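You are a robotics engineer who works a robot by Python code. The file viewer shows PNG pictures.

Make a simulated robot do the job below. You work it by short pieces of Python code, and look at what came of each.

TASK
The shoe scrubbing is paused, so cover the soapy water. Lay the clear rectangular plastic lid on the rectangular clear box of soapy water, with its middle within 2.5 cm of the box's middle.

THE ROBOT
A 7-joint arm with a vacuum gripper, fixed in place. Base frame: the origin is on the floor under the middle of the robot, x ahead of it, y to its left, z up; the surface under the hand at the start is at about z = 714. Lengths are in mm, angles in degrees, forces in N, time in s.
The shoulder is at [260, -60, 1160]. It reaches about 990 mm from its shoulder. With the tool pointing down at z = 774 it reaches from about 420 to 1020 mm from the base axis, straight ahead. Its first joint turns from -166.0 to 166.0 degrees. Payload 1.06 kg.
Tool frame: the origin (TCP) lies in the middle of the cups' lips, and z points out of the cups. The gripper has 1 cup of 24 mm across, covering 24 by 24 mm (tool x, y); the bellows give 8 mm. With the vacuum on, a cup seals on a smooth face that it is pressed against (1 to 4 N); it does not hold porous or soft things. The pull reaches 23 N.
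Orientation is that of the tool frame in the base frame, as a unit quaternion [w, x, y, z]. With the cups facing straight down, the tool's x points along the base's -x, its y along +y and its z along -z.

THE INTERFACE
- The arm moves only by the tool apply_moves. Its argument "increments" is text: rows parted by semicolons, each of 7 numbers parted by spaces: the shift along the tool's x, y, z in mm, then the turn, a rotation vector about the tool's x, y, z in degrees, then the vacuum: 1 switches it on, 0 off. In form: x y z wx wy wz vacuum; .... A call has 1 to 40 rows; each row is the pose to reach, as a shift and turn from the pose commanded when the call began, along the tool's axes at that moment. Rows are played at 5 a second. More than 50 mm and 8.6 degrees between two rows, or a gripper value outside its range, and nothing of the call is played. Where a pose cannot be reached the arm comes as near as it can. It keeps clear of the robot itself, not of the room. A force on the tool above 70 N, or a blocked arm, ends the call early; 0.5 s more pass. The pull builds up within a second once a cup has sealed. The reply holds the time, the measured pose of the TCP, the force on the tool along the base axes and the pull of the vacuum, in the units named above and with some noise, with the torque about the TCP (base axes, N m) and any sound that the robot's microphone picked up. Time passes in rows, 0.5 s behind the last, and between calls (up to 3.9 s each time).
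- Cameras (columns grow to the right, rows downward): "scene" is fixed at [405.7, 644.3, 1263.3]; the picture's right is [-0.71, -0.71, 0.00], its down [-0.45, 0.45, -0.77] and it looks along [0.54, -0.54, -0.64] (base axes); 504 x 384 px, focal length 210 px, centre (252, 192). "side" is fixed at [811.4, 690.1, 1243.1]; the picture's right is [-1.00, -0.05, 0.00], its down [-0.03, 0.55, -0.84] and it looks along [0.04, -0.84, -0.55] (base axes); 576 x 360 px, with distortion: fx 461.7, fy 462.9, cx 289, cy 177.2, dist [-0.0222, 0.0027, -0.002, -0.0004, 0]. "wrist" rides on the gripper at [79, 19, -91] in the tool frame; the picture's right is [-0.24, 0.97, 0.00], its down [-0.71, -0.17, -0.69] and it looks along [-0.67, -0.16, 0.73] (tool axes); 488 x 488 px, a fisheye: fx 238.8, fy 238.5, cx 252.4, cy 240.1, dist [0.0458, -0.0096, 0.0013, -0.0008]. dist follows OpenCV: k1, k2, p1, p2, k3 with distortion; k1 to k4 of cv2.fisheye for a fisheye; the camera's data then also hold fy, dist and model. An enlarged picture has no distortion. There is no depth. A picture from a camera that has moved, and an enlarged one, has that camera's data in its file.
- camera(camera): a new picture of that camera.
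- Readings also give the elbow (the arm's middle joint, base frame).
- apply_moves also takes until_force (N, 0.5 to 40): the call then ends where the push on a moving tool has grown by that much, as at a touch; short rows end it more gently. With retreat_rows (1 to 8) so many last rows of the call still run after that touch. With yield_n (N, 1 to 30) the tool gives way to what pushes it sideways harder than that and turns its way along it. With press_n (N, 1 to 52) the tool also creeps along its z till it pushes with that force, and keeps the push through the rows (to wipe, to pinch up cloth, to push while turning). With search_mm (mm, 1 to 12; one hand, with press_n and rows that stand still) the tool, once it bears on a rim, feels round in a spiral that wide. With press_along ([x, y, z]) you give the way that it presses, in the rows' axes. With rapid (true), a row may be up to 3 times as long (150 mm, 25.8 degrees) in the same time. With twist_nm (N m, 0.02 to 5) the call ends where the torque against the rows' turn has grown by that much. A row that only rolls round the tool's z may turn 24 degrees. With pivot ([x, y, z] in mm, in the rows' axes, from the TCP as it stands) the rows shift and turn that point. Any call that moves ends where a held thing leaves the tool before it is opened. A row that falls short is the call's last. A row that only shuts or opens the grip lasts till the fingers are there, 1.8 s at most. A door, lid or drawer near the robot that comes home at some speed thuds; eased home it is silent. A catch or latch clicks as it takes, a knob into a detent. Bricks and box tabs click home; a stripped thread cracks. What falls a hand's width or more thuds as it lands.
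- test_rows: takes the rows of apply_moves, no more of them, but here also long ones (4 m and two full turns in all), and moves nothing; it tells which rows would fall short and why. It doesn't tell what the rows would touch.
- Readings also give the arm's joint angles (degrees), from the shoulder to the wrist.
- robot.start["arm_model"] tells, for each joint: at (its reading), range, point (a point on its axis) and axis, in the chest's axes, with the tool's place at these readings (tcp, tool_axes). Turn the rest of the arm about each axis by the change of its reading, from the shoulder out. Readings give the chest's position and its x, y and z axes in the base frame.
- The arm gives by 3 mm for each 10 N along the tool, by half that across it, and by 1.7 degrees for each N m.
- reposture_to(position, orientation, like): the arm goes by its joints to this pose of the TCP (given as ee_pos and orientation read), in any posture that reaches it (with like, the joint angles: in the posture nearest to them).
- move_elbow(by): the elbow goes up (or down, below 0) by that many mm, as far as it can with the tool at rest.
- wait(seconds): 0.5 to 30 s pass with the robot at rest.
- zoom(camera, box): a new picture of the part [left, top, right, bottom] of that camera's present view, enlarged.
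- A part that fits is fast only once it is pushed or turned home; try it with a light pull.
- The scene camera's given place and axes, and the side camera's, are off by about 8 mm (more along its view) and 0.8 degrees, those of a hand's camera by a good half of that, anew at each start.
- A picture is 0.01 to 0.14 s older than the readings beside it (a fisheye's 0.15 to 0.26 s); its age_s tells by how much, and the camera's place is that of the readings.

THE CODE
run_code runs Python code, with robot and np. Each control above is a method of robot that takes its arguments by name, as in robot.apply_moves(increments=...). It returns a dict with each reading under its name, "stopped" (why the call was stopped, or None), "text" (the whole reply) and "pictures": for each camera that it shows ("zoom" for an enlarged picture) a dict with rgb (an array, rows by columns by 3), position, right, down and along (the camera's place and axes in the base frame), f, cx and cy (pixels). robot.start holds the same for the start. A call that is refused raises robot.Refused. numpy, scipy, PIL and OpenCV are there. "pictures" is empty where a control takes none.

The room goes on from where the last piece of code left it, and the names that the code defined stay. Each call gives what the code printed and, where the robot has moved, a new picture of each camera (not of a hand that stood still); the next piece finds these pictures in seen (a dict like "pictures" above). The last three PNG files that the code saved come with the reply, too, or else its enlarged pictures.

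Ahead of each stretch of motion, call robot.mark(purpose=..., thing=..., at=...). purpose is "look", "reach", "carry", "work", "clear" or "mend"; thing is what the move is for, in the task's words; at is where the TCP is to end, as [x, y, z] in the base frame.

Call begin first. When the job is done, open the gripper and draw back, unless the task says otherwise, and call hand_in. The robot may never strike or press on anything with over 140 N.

Request:
begin()

```text
The code runs in /workdir/runs/start0.
time: 0.0
ee_pos: [660.2, -257.2, 969.2]
orientation: [-0.001, 0.0, 1.0, 0.0]
force: [0.1, -0.7, 0.2]
moment: [0.02, -0.01, -0.03]
pull: 0.1
joint angles: [18.3, 32.4, 1.2, 123.9, -1.5, 23.7, -15.9]
elbow: [503.0, -137.8, 1490.6]
chest position: [262.4, -1.1, 1159.5]
chest axes: [[1.0, -0.0002, -0.0011], [0.0002, 1.0, 0.0005], [0.0011, -0.0005, 1.0]]
at 0 s; pictures: scene, wrist, side
```

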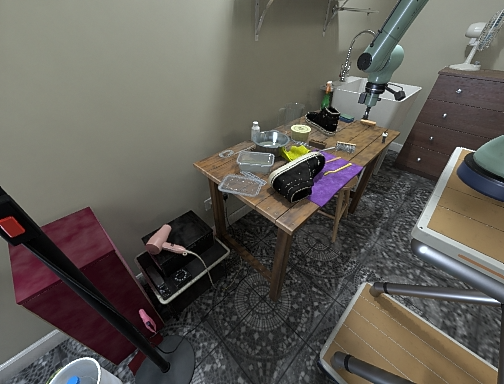

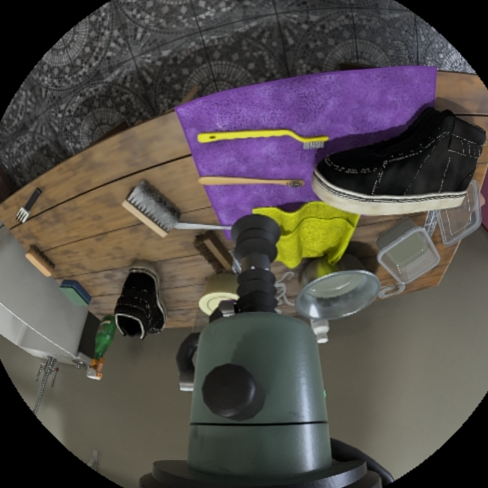

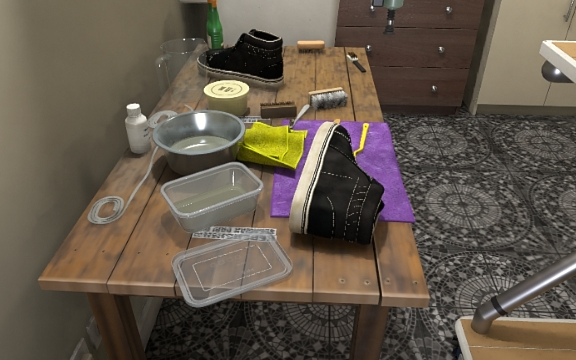

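```python
from PIL import Image
print(robot.start.keys())
print(robot.start['arm_model'])
z1=robot.zoom(camera='side',box=[150,150,310,320])
z2=robot.zoom(camera='scene',box=[205,135,290,205])
for n,z in (('a',z1),('b',z2)):
    p=z['pictures']['zoom']; print({k:v for k,v in p.items() if k!='rgb'},p['rgb'].shape)
    Image.fromarray(p['rgb']).save(n+'.png')
for k,p in robot.start['pictures'].items(): print(k,{k:v for k,v in p.items() if k!='rgb'})
```

```text
dict_keys(['stopped', 'text', 'time', 'ee_pos', 'orientation', 'force', 'moment', 'pull', 'joint angles', 'elbow', 'chest position', 'chest axes', 'pictures', 'arm_model'])
{'at': [18.28, 32.36, 1.15, 123.91, -1.53, 23.73, -15.89], 'range': [[-164.0, 164.0], [-84.0, 118.0], [-147.0, 147.0], [2.0, 147.0], [-164.0, 164.0], [-115.0, 115.0], [-172.0, 172.0]], 'point': [[-1.1, -59.4, -149.3], [-1.3, -59.4, 0.7], [61.6, -80.1, 105.5], [240.4, -138.3, 329.0], [320.4, -162.2, 237.6], [398.5, -255.3, 9.6], [398.6, -255.4, -60.4]], 'axis': [[0.0011, -0.0005, -1.0], [0.3137, 0.9495, -0.0002], [0.5073, -0.1674, 0.8453], [0.2974, 0.9547, 0.0106], [0.3881, -0.1108, -0.9149], [0.274, 0.9617, -0.0002], [0.0012, -0.0006, -1.0]], 'slides': [False, False, False, False, False, False, False], 'tcp': [398.8, -255.5, -188.4], 'tool_axes': [[-1.0, 0.0002, -0.0012], [0.0002, 1.0, -0.0006], [0.0012, -0.0006, -1.0]]}
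{'position': array([ 811.4,  690.1, 1243.1]), 'right': array([-0.9986, -0.0532,  0.    ]), 'down': array([-0.0291,  0.546 , -0.8373]), 'along': array([ 0.0445, -0.8361, -0.5468]), 'f': 971.1, 'cx': 412.5, 'cy': 56.9, 'age_s': 0.143} (358, 576, 3)
{'position': array([ 405.7,  644.3, 1263.3]), 'right': array([-0.7082, -0.7061,  0.    ]), 'down': array([-0.4521,  0.4535, -0.7681]), 'along': array([ 0.5423, -0.5439, -0.6404]), 'f': 1152.0, 'cx': 276.7, 'cy': 312.7, 'age_s': 0.137} (384, 504, 3)
scene {'position': array([ 405.7,  644.3, 1263.3]), 'right': array([-0.7082, -0.7061,  0.    ]), 'down': array([-0.4521,  0.4535, -0.7681]), 'along': array([ 0.5423, -0.5439, -0.6404]), 'f': 210.0, 'cx': 252.0, 'cy': 192.0, 'age_s': 0.137}
wrist {'position': array([ 581.4, -236.9, 1059. ]), 'right': array([0.2358, 0.9719, 0.    ]), 'down': array([ 0.7088, -0.172 ,  0.6842]), 'along': array([ 0.6649, -0.1613, -0.7293]), 'f': 238.8, 'cx': 252.4, 'cy': 240.1, 'fy': 238.5, 'dist': array([ 0.0458, -0.0096,  0.0013, -0.0008]), 'model': 'fisheye', 'age_s': 0.233}
side {'position': array([ 811.4,  690.1, 1243.1]), 'right': array([-0.9986, -0.0532,  0.    ]), 'down': array([-0.0291,  0.546 , -0.8373]), 'along': array([ 0.0445, -0.8361, -0.5468]), 'f': 461.7, 'cx': 289.0, 'cy': 177.2, 'fy': 462.9, 'dist': array([-0.0222,  0.0027, -0.002 , -0.0004,  0.    ]), 'model': 'radial', 'age_s': 0.143}
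at 0 s; pictures: a.png, b.png
```

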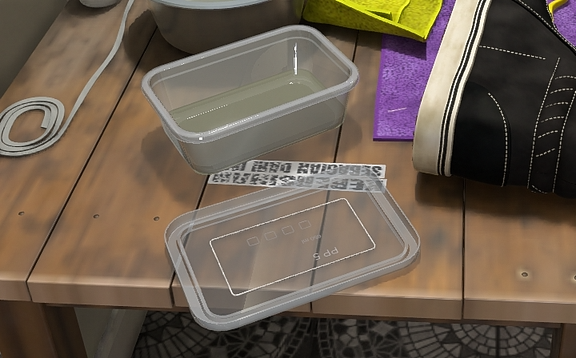

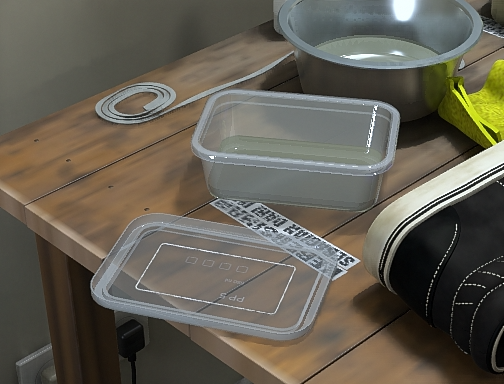

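```python
Z={}
def zm(name,cam,box,s=2):
    p=robot.zoom(camera=cam,box=box)['pictures']['zoom']; Z[name]=p
    im=Image.fromarray(p['rgb']); im.resize((im.width*s,im.height*s),Image.LANCZOS).save(name+'.png')
    print(name,{k:v for k,v in p.items() if k in('f','cx','cy')},p['rgb'].shape)
    return p
zm('sl','side',[165,225,301,310])
zm('sb','side',[148,155,276,235])
zm('cc','scene',[205,140,289,204])
```

```text
sl {'f': 1936.6, 'cx': 523.6, 'cy': -200.1} (358, 576, 3)
sb {'f': 2065.5, 'cx': 633.3, 'cy': 99.1} (358, 576, 3)
cc {'f': 1260.0, 'cx': 282.0, 'cy': 312.0} (384, 504, 3)
at 0 s; pictures: sl.png, sb.png, cc.png
```

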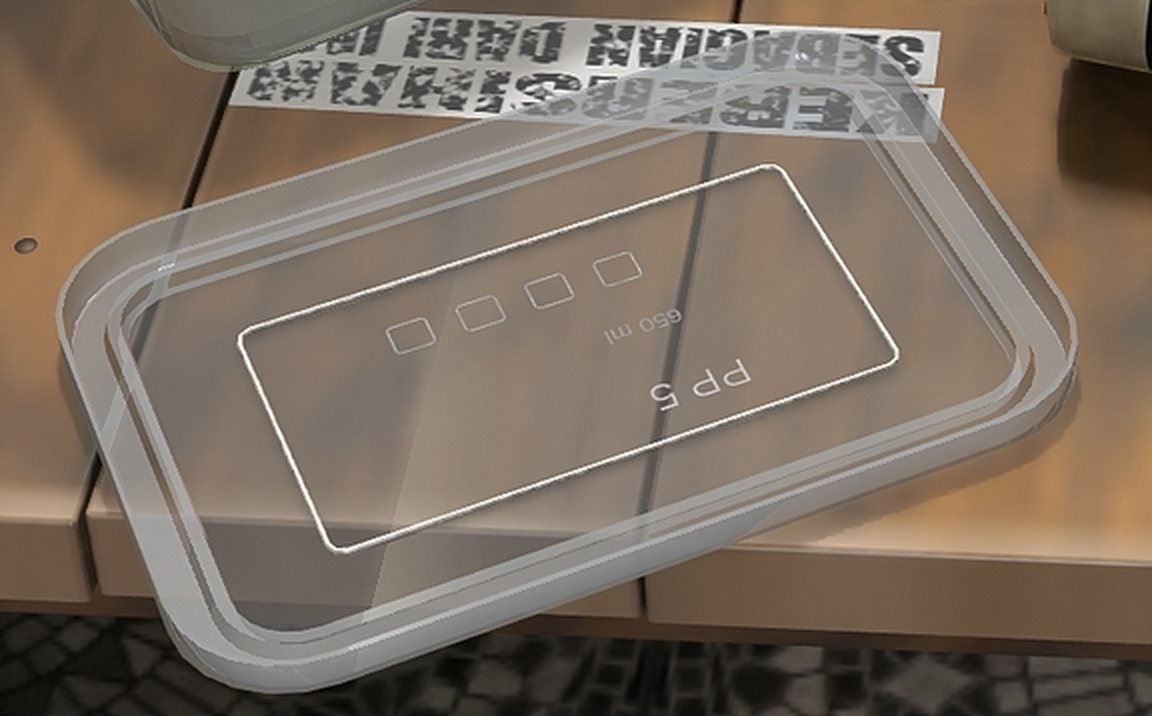

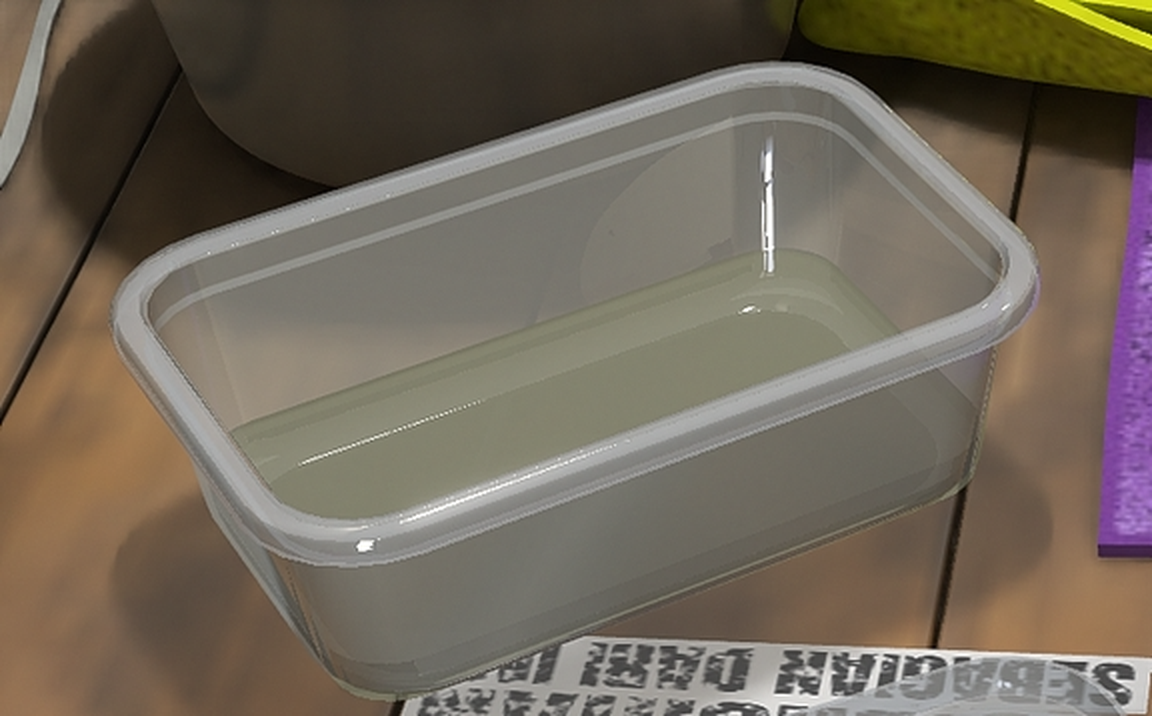

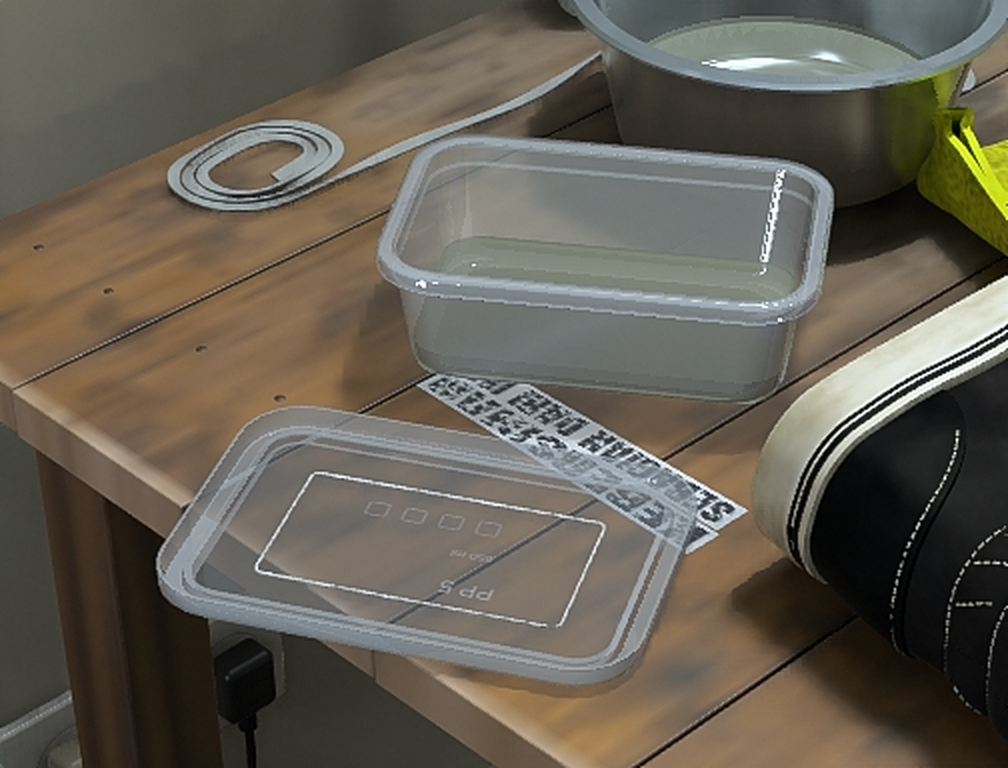

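```python
def ray(p,u,v,s=2):
    u=(u+.5)/s-.5; v=(v+.5)/s-.5
    d=p['along']+p['right']*(u-p['cx'])/p['f']+p['down']*(v-p['cy'])/p['f']
    return np.array(p['position'],float),d/np.linalg.norm(d)
def tri(*rs):
    A=np.zeros((3,3));b=np.zeros(3)
    for o,d in rs:
        M=np.eye(3)-np.outer(d,d);A+=M;b+=M@o
    x=np.linalg.solve(A,b)
    return x,[round(float(np.linalg.norm(np.cross(x-o,d))),1) for o,d in rs]
def onz(r,z):
    o,d=r;return o+d*(z-o[2])/d[2]
np.set_printoptions(precision=1,suppress=True)
S=[(236,333),(776,161),(903,361),(335,557)];C=[(314,471),(607,520),(560,629),(253,571)]
for a,b in zip(S,C):
    print(tri(ray(Z['sl'],*a),ray(Z['cc'],*b)),onz(ray(Z['sl'],*a),716),onz(ray(Z['cc'],*b),716))
print('paper')
for a,b in [((229,105),(418,385)),((941,31),(748,512)),((25,245),(280,398))]:
    print(tri(ray(Z['sl'],*a),ray(Z['cc'],*b)),onz(ray(Z['sl'],*a),714),onz(ray(Z['cc'],*b),714))
zm('s1','side',[165,245,261,305]); zm('s2','side',[215,225,311,285]); 
zm('w','wrist',[360,170,488,298])
```

```text
(array([986.1, 184.3, 734.4]), [10.4, 10.4]) [997.  150.7 716. ] [996.  182.1 716. ]
(array([892.8, 129.8, 732.9]), [10.1, 10.1]) [898.5  95.7 716. ] [899.5 127.5 716. ]
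(array([863.7, 181.7, 731.3]), [10.4, 10.4]) [867.8 151.4 716. ] [868.6 182.2 716. ]
(array([957.1, 236.4, 733.8]), [10.1, 10.1]) [966.  206.5 716. ] [966.5 235.4 716. ]
paper
(array([1002.7,  119. ,  732.3]), [10.6, 10.6]) [1014.5   82.1  714. ] [1012.2  115.8  714. ]
(array([863.7,  87.7, 730.7]), [11.2, 11.2]) [868.3  50.2 714. ] [868.7  86.4 714. ]
(array([1031.5,  162.1,  733.3]), [10.6, 10.6]) [1045.3  126.3  714. ] [1043.   158.9  714. ]
s1 {'f': 2737.8, 'cx': 740.0, 'cy': -401.5} (358, 576, 3)
s2 {'f': 2749.3, 'cx': 443.0, 'cy': -284.0} (358, 576, 3)
w {'f': 492.0, 'cx': -236.1, 'cy': 263.8} (488, 488, 3)
at 0 s; pictures: s1.png, s2.png, w.png
```

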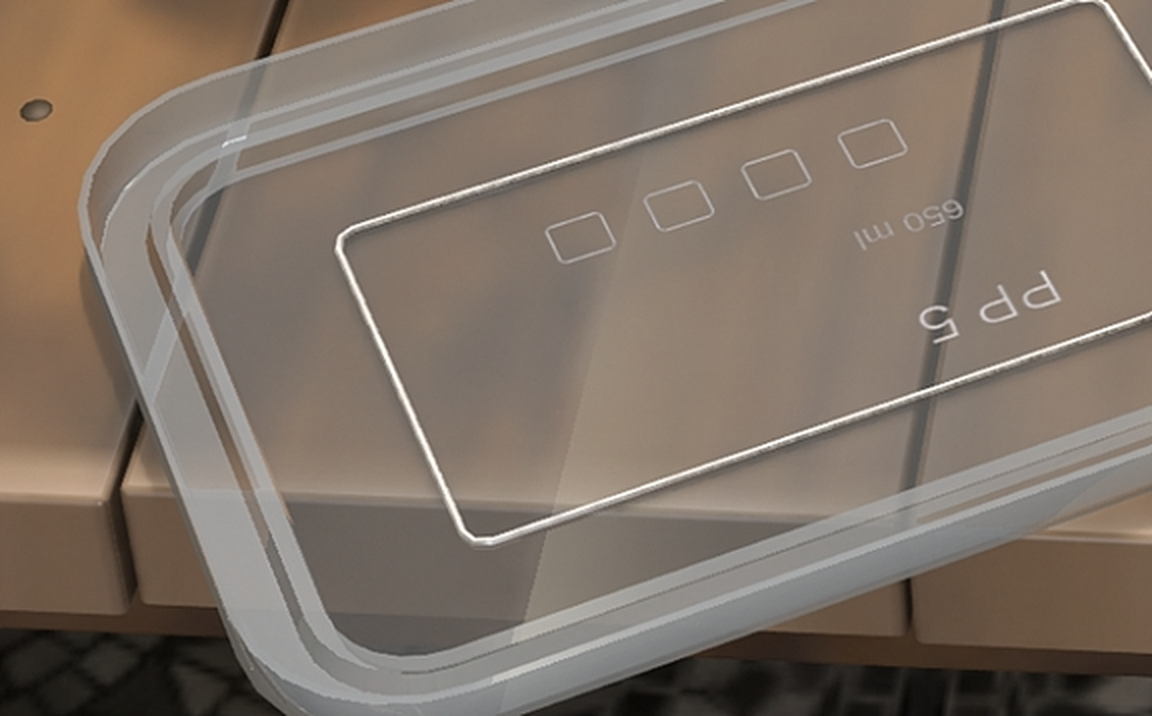

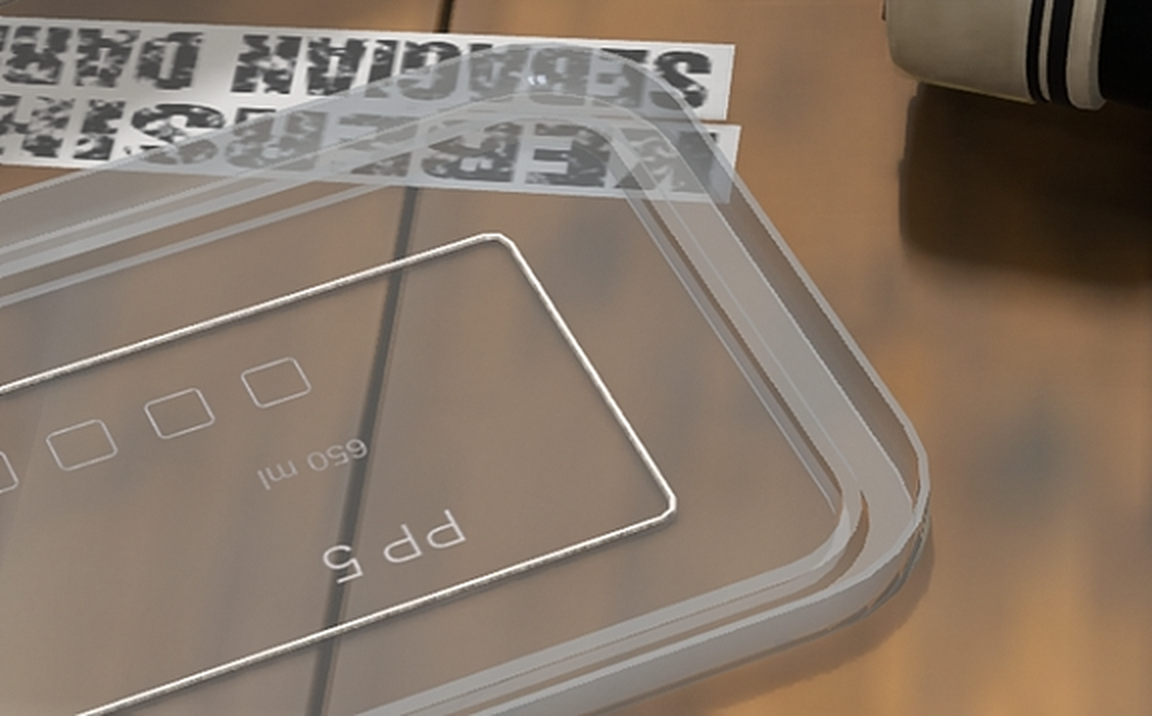

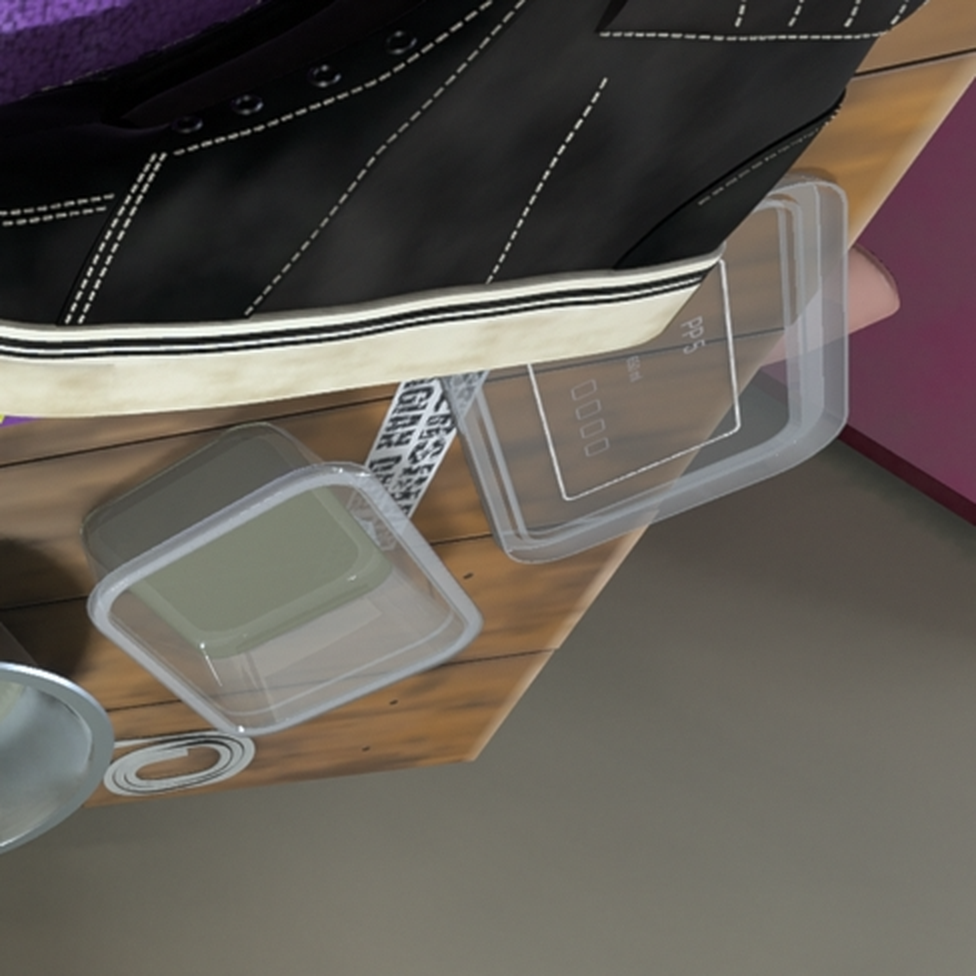

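```python
for a in [(565,501),(722,259),(740,430),(468,576)]:
    print(onz(ray(Z['w'],*a),716))
zm('sg','side',[345,0,441,60]); zm('cg','scene',[325,80,409,144]); zm('wg','wrist',[195,180,315,300])
```

```text
[991.2 160.8 716. ]
[864.8 161.6 716. ]
[961.9 215.8 716. ]
[1037.1  136.9  716. ]
sg {'f': 2741.7, 'cx': -331.9, 'cy': 1052.3} (358, 576, 3)
cg {'f': 1260.0, 'cx': -438.0, 'cy': 672.0} (384, 504, 3)
wg {'f': 932.2, 'cx': 232.8, 'cy': 244.3} (488, 488, 3)
at 0 s; pictures: sg.png, cg.png, wg.png
```

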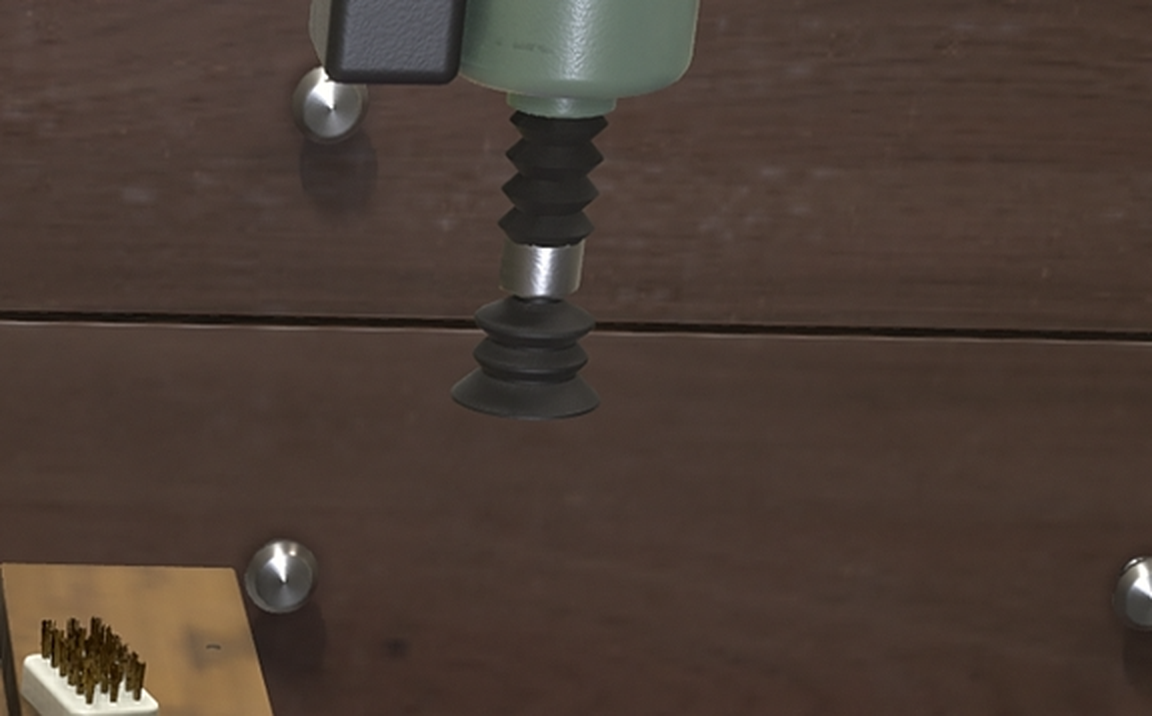

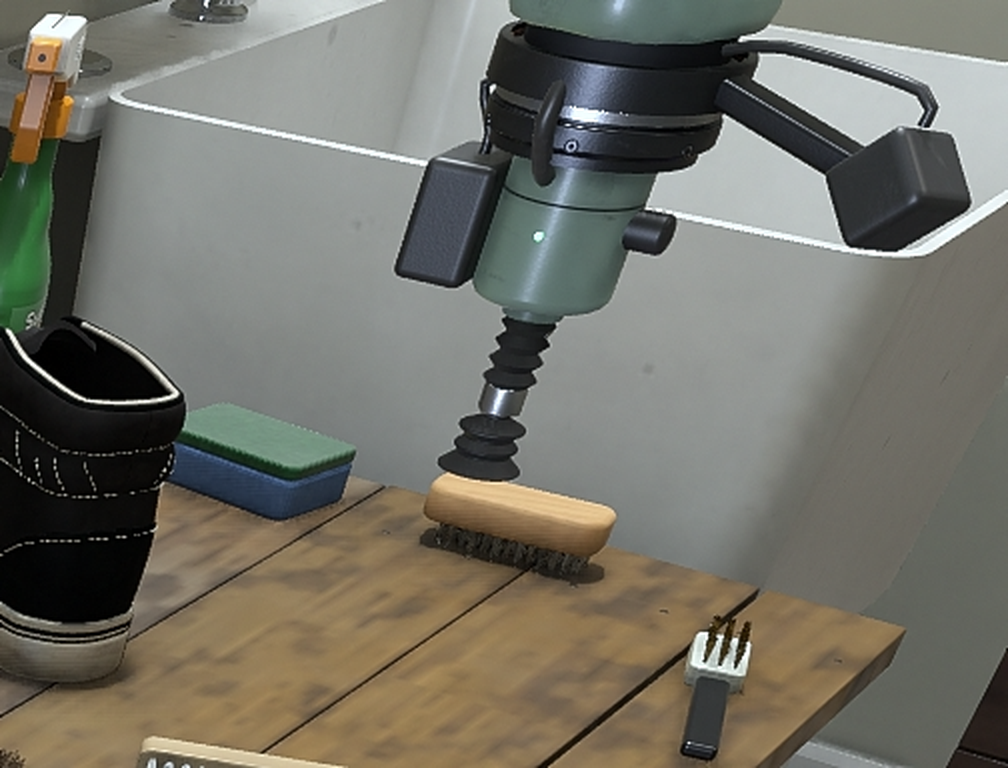

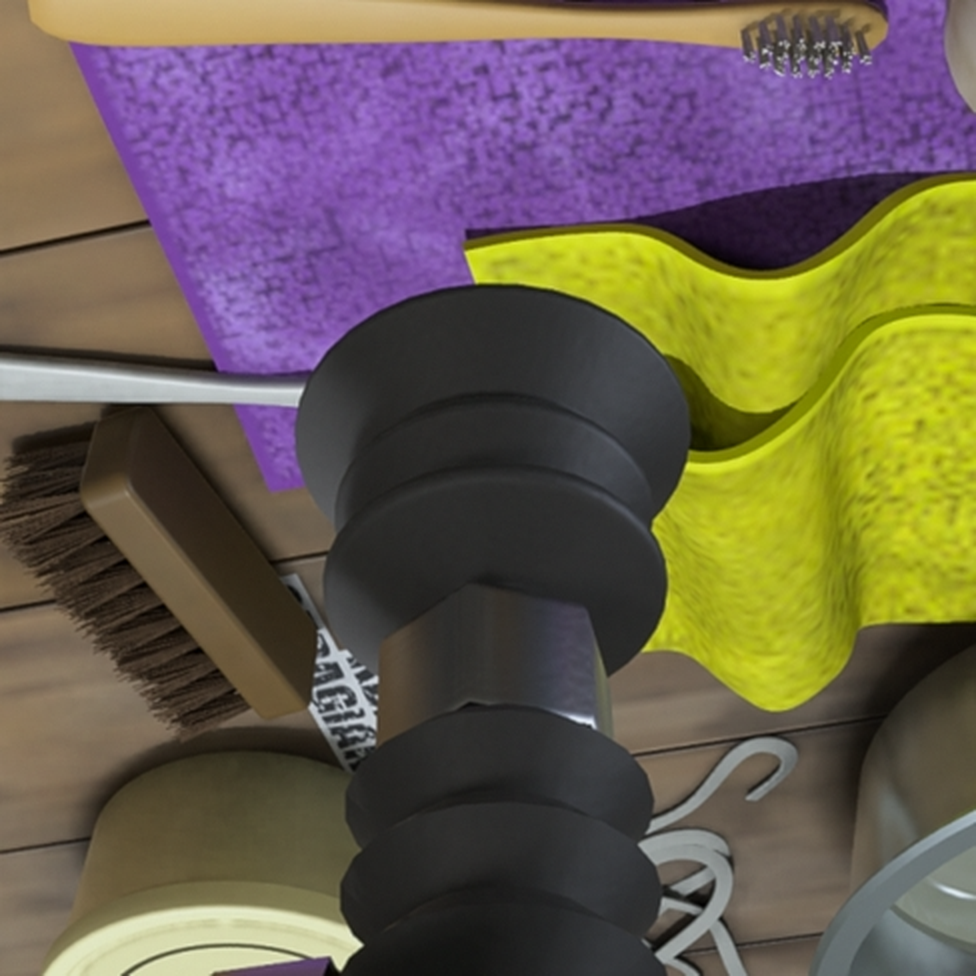

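```python
def proj(p,X,s=2):
    d=np.array(X,float)-p['position'];z=d@p['along']
    return np.array([(p['cx']+p['f']*(d@p['right'])/z+.5)*s-.5,(p['cy']+p['f']*(d@p['down'])/z+.5)*s-.5])
T0=np.array(robot.start['ee_pos'])
for n in('sg','cg','wg'):print(n,proj(Z[n],T0))
zm('st','side',[250,100,442,320]); zm('ct','scene',[270,140,390,240]); zm('wt','wrist',[150,40,450,240])
```

```text
sg [517.6 442.7]
cg [532.5 425. ]
wg [448.4 456.8]
st {'f': 750.5, 'cx': 194.5, 'cy': 125.1} (358, 576, 3)
ct {'f': 806.4, 'cx': -47.5, 'cy': 199.7} (384, 504, 3)
wt {'f': 178.5, 'cx': 105.0, 'cy': 382.6} (488, 488, 3)
at 0 s; pictures: st.png, ct.png, wt.png
```

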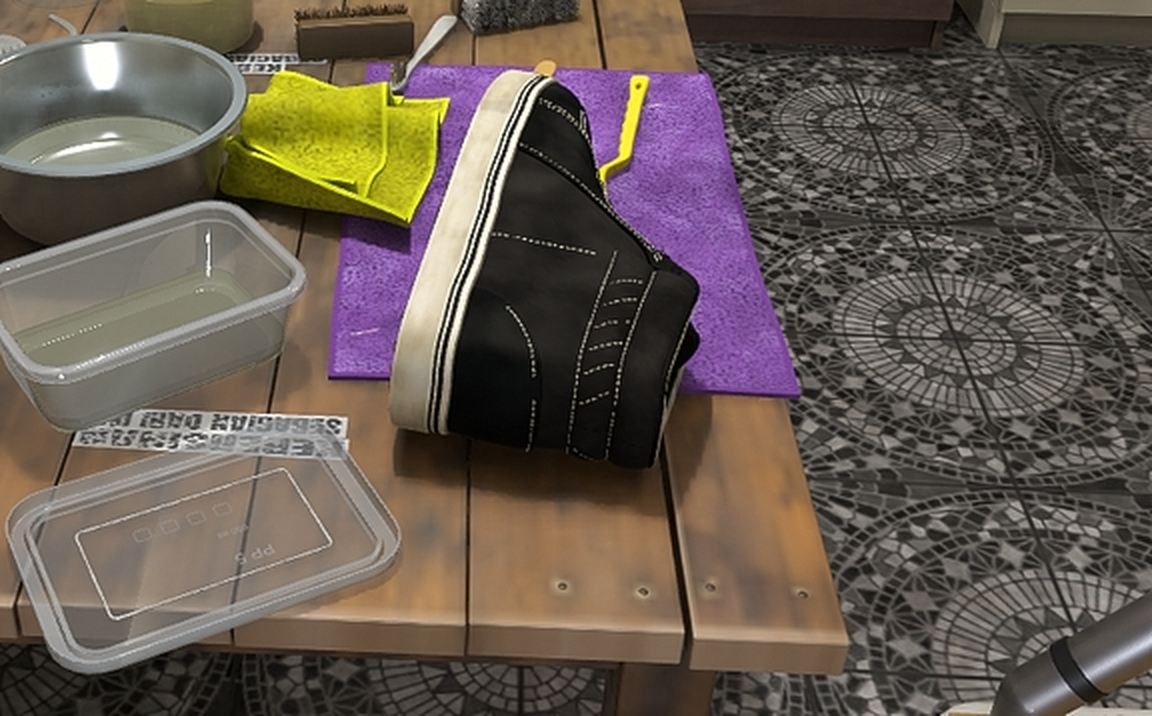

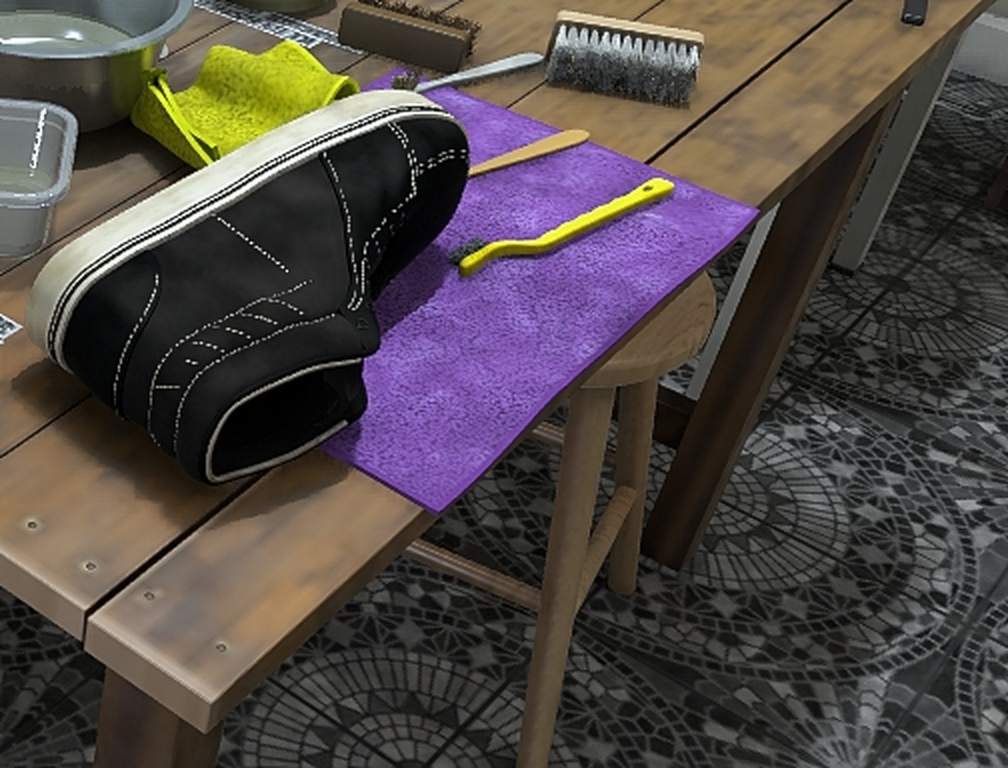

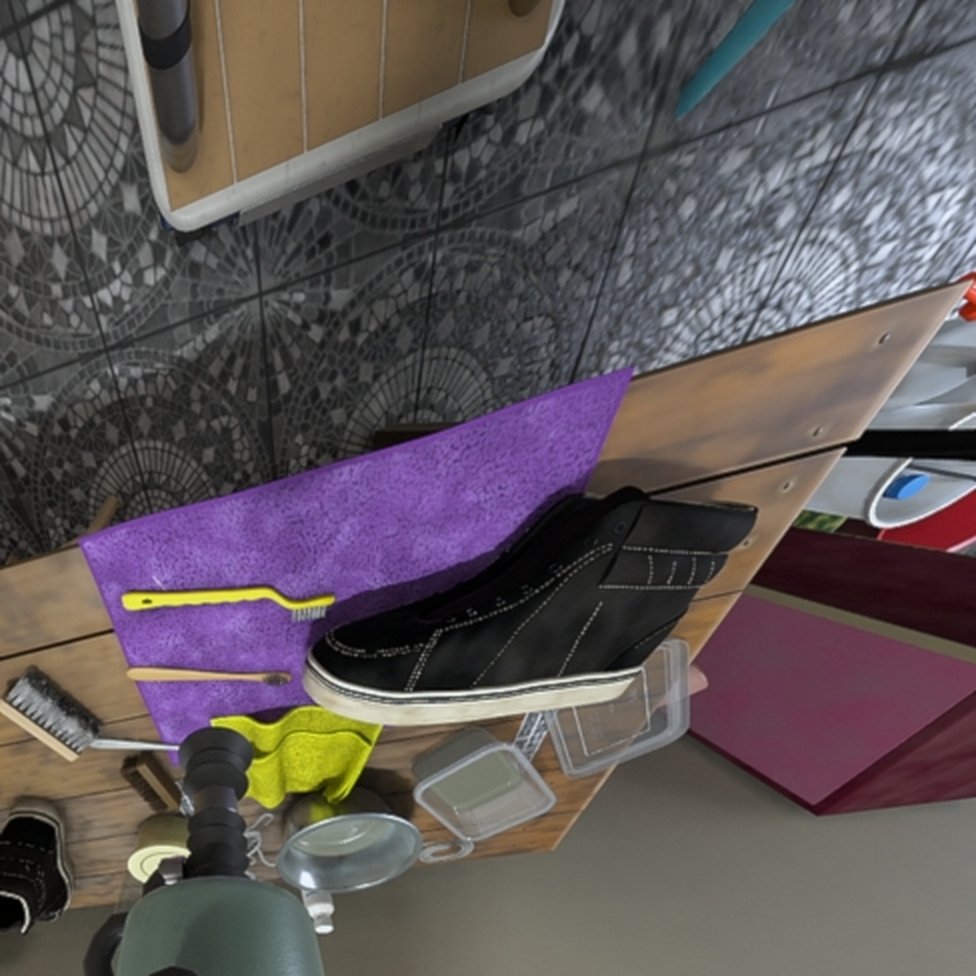

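```python
from scipy.optimize import least_squares
from scipy.spatial.transform import Rotation as Rot
def camof(n): return {'s':0,'c':1,'w':2}[n[0]]
def corr(n,x):
    p=dict(Z[n]);k=camof(n);e=x[6*k:6*k+6]
    R=np.stack([p['right'],p['down'],p['along']],1)
    p['position']=p['position']+R@e[:3]
    R=R@Rot.from_rotvec(np.radians(e[3:])).as_matrix()
    p['right'],p['down'],p['along']=R.T
    return p
# name: (constraint, obs)
P={
'A':('lid',[('sl',236,333),('cc',314,471),('w',565,501)]),
'B':('lid',[('sl',776,161),('cc',607,520)]),
'C':('lid',[('sl',903,361),('cc',560,629),('w',722,259)]),
'D':('lid',[('sl',335,557),('cc',253,571),('w',740,430)]),
'p1':('tab',[('sl',229,105),('cc',418,385)]),
'p2':('tab',[('sl',941,31),('cc',748,512)]),
'n0':('tab',[('sl',25,245),('cc',280,398),('w',468,576)]),
'n1':('tab',[('st',562,586),('ct',32,524),('wt',748,542)]),
'n2':('tab',[('st',643,592),('ct',90,566),('wt',786,485)]),
'n3':('tab',[('st',710,587),('ct',150,596),('wt',817,432)]),
'n4':('tab',[('st',802,594),('ct',221,647),('wt',884,338)]),
'n5':('tab',[('cc',201,348),('w',394,702)]),
'n6':('tab',[('cc',109,291),('w',366,749)]),
'c1':(None,[('st',799,391),('ct',439,510),('wt',633,368)]),
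'c2':(None,[('st',708,73),('ct',760,209),('wt',79,542)]),
'c3':(None,[('st',368,63),('wg',271,491)]),
'hole':(None,[('st',639,86),('ct',651,187),('wt',146,601)]),
'fn':('tab',[('sg',213,648),('cg',838,660)]),
}
K=[(T0,'sg',525,397),(T0,'cg',479,465),(T0,'wg',493,428)]
def solve(verbose=True):
    names=list(P)
    X0=np.array([tri(*[ray(Z[n],u,v) for n,u,v in P[k][1]])[0] for k in names])
    x0=np.r_[np.zeros(18),714,717,X0.ravel()]
    def res(x,pr=False):
        r=[];cs={n:corr(n,x) for n in Z}
        sig=np.array([6,6,10,.6,.6,.6]*2+[3.5,3.5,5,.35,.35,.35])
        r+=list(x[:18]/sig); r.append((x[18]-714)/2)
        def ob(X,n,u,v,extra=0):
            p=cs[n];dist=np.linalg.norm(X-p['position'])
            o,d=ray(p,u,v);e=np.cross(X-o,d)
            return e,np.hypot(0.0008*dist,extra)
        for i,k in enumerate(names):
            X=x[20+3*i:23+3*i];c=P[k][0]
            if c=='tab': r.append((X[2]-x[18])/.5)
            if c=='lid': r.append((X[2]-x[19])/.5)
            es=[]
            for n,u,v in P[k][1]:
                e,s=ob(X,n,u,v,.3);r+=list(e/s);es.append(round(float(np.linalg.norm(e)),1))
            if pr:print(k,X,es)
        for X,n,u,v in K:
            e,s=ob(X,n,u,v,.3 if n[0]=='w' else .8);r+=list(e/s)
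            if pr:print('K',n,np.linalg.norm(e))
        return np.array(r)
    s=least_squares(res,x0,loss='soft_l1',f_scale=2)
    if verbose: res(s.x,True);print(np.round(s.x[:18].reshape(3,6),2).tolist(),s.x[18:20])
    return s.x,{k:s.x[20+3*i:23+3*i] for i,k in enumerate(names)}
xs,PX=solve()
```

```text
A [997.5 158.2 713.2] [0.3, 2.0, 1.7]
B [899.7 103.4 713.6] [0.7, 1.4]
C [868.9 158.7 713.5] [0.3, 0.3, 0.1]
D [967.3 213.1 713.3] [0.2, 1.4, 0.8]
p1 [1014.4   91.9  713.3] [0.4, 0.8]
p2 [868.7  61.4 713.2] [0.1, 0.1]
n0 [1044.8  135.3  712.7] [0.3, 1.6, 2.6]
n1 [757.  179.9 713.3] [0.2, 0.3, 0.3]
n2 [718.6 181.1 712.8] [0.2, 0.3, 0.4]
n3 [686.5 176.8 713.2] [0.0, 0.7, 0.4]
n4 [643.2 179.4 713.4] [0.3, 0.4, 0.3]
n5 [1125.9  118.9  713.5] [18.7, 10.1]
n6 [1179.2  122.8  713.4] [13.5, 6.4]
c1 [619.7  31.  717.1] [0.7, 0.9, 0.2]
c2 [ 622.  -360.4  715.7] [1.2, 0.3, 0.2]
c3 [ 883.2 -364.   713.5] [1.8, 0.4]
hole [ 677.4 -321.8  723.1] [0.6, 1.2, 0.3]
fn [ 638.9 -877.1  713.2] [0.2, 0.2]
K sg 1.017561843857258
K cg 1.7501562506497097
K wg 0.19490695561771876
[[-3.55, -2.01, -2.57, -0.64, 0.17, 0.01], [15.33, 0.12, -2.14, 0.62, 0.07, -0.15], [-2.62, 2.92, 4.67, 0.51, -0.08, 0.3]] [713.2 713.4]
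at 0 s; pictures: none, as the robot has not moved
```

```python
P['n5']=('tab',[('cc',109,291),('w',394,702)]);P['n6']=('tab',[('cc',39,246),('w',366,749)])
xs,PX=solve()
import cv2
def ortho(n,z,x0,x1,y0,y1,k=4):
    p=corr(n,xs)
    X,Y=np.meshgrid(np.arange(x0,x1,1/k),np.arange(y1,y0,-1/k))
    D=np.stack([X,Y,np.full_like(X,z)],-1)-p['position'];zz=D@p['along']
    u=p['cx']+p['f']*(D@p['right'])/zz;v=p['cy']+p['f']*(D@p['down'])/zz
    return cv2.remap(p['rgb'],u.astype('f4'),v.astype('f4'),cv2.INTER_CUBIC)
def sd(q,c,a,hx,hy,r):
    ca,sa=np.cos(np.radians(a)),np.sin(np.radians(a));d=q[:2]-c
    l=np.abs([d[0]*ca+d[1]*sa,-d[0]*sa+d[1]*ca])-[hx-r,hy-r]
    return np.linalg.norm(np.maximum(l,0))+min(l.max(),0)-r
# middle line of box rim top
rim=[('sb',u,v) for u,v in [(130,315),(160,265),(250,232),(400,183),(600,121),(720,83),(790,73),(850,92),(930,168),(1005,245),(1015,290),(975,322),(850,364),(600,455),(420,518),(350,530),(280,514),(215,443),(160,368)]]+\
[('cc',u,v) for u,v in [(388,255),(402,205),(425,158),(470,141),(600,151),(760,163),(810,175),(826,205),(818,260),(800,303),(760,311),(600,295),(450,281),(405,272)]]
def fit(obs,x0):
    rs=[ray(corr(n,xs),u,v) for n,u,v in obs]
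    s=least_squares(lambda x:[sd(onz(r,x[2]),x[:2],*x[3:]) for r in rs],x0)
    print(s.x,np.std(s.fun));return s.x
BX=fit(rim,[960,20,770,30,85,57,18])
lr=[('sl',u,v) for u,v in [(60,310),(90,255),(150,222),(400,143),(750,40),(820,32),(890,60),(980,180),(1060,295),(1073,350),(1030,402),(800,485),(500,598),(300,662),(220,650),(165,590),(110,460)]]+\
[('cc',u,v) for u,v in [(160,562),(200,495),(250,425),(300,407),(400,420),(660,472),(692,505),(665,585),(630,655),(580,671),(400,637),(200,600)]]
LD=fit(lr,[933,158,722,30,87,59,18])
Image.fromarray(np.hstack([ortho(n,BX[2],840,1080,-100,120,2.5) for n in('sb','cc','w')])).save('o1.png')
Image.fromarray(np.hstack([ortho(n,LD[2],810,1050,50,270,2.5) for n in('sl','cc','w')])).save('o2.png')
```

```text
A [998.  158.3 713.8] [0.2, 0.3, 0.2]
B [899.8 103.4 713.9] [0.4, 0.6]
C [869.4 158.7 713.9] [0.4, 0.7, 0.6]
D [967.7 213.2 713.9] [0.3, 0.1, 0.4]
p1 [1014.9   91.1  712.6] [0.2, 0.3]
p2 [869.2  60.4 712.7] [0.4, 0.4]
n0 [1045.6  135.2  712.7] [0.3, 0.3, 0.1]
n1 [757.5 179.5 712.9] [0.2, 0.5, 0.3]
n2 [719.1 180.4 712.3] [0.2, 0.4, 0.5]
n3 [687.  176.  712.6] [0.1, 0.3, 0.2]
n4 [643.7 178.4 712.7] [0.1, 0.2, 0.2]
n5 [1153.8  135.3  712.6] [0.1, 0.1]
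n6 [1202.6  135.   712.7] [0.3, 0.1]
c1 [620.1  29.9 716.9] [0.5, 0.5, 0.0]
c2 [ 622.6 -362.4  716.1] [0.8, 0.2, 0.2]
c3 [ 885.6 -365.8  715.9] [0.1, 0.0]
hole [ 678.3 -323.5  723.5] [0.6, 0.7, 0.2]
fn [ 639.6 -886.5  712.6] [0.3, 0.4]
K sg 0.15510703086851294
K cg 0.26590242966775696
K wg 0.0429683896666095
[[-2.33, 0.23, -2.66, -0.46, 0.05, 0.05], [11.22, -2.58, -0.54, 0.42, 0.35, -0.35], [-2.38, 1.54, 1.58, -0.13, -0.22, 0.13]] [712.7 713.9]
[990.2   8.3 762.7  35.5  81.8  54.8  22.2] 0.7990505872717207
[933.8 157.9 721.   28.7  87.3  60.5  24.6] 0.7121367744259581
at 0 s; pictures: o1.png, o2.png
```

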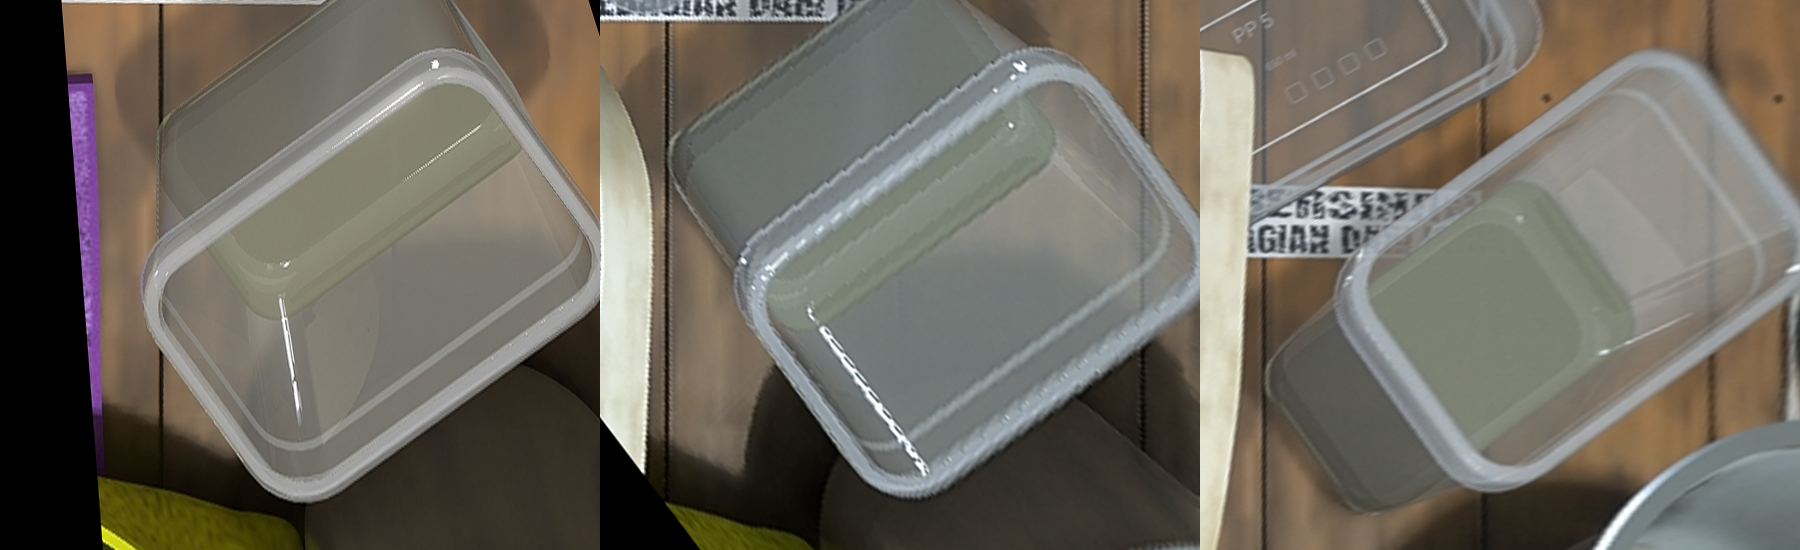

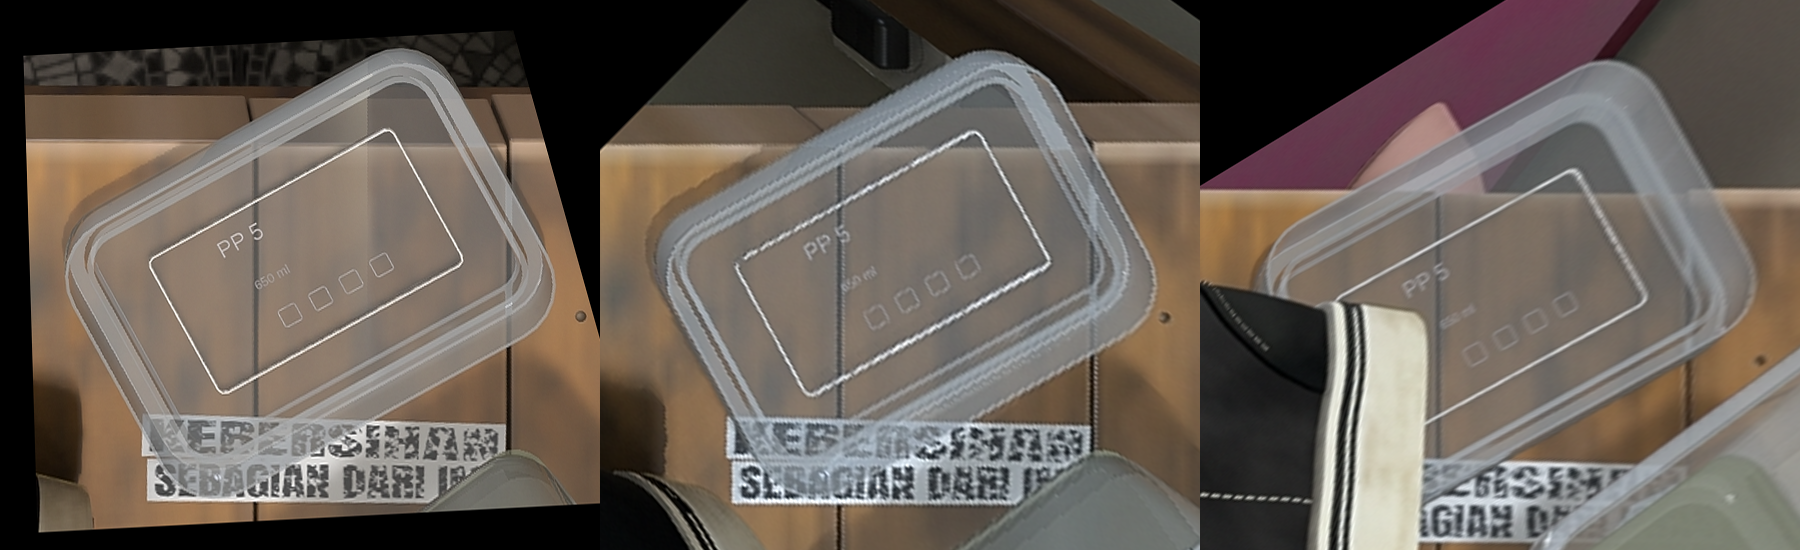

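```python
zm('sbw','side',[140,100,284,190]); zm('cbw','scene',[228,115,312,179])
o=ortho('sl',714,880,990,110,210,8); 
LC=np.mean([PX[k] for k in 'ABCD'],0);print(LC)
cv2.circle(o,(int((LC[0]-880)*8),int((210-LC[1])*8)),96,(255,0,0),1);Image.fromarray(o).save('o3.png')
```

```text
sbw {'f': 1839.6, 'cx': 595.3, 'cy': 306.8} (358, 576, 3)
cbw {'f': 1260.0, 'cx': 144.0, 'cy': 462.0} (384, 504, 3)
[933.7 158.4 713.9]
at 0 s; pictures: sbw.png, cbw.png, o3.png
```

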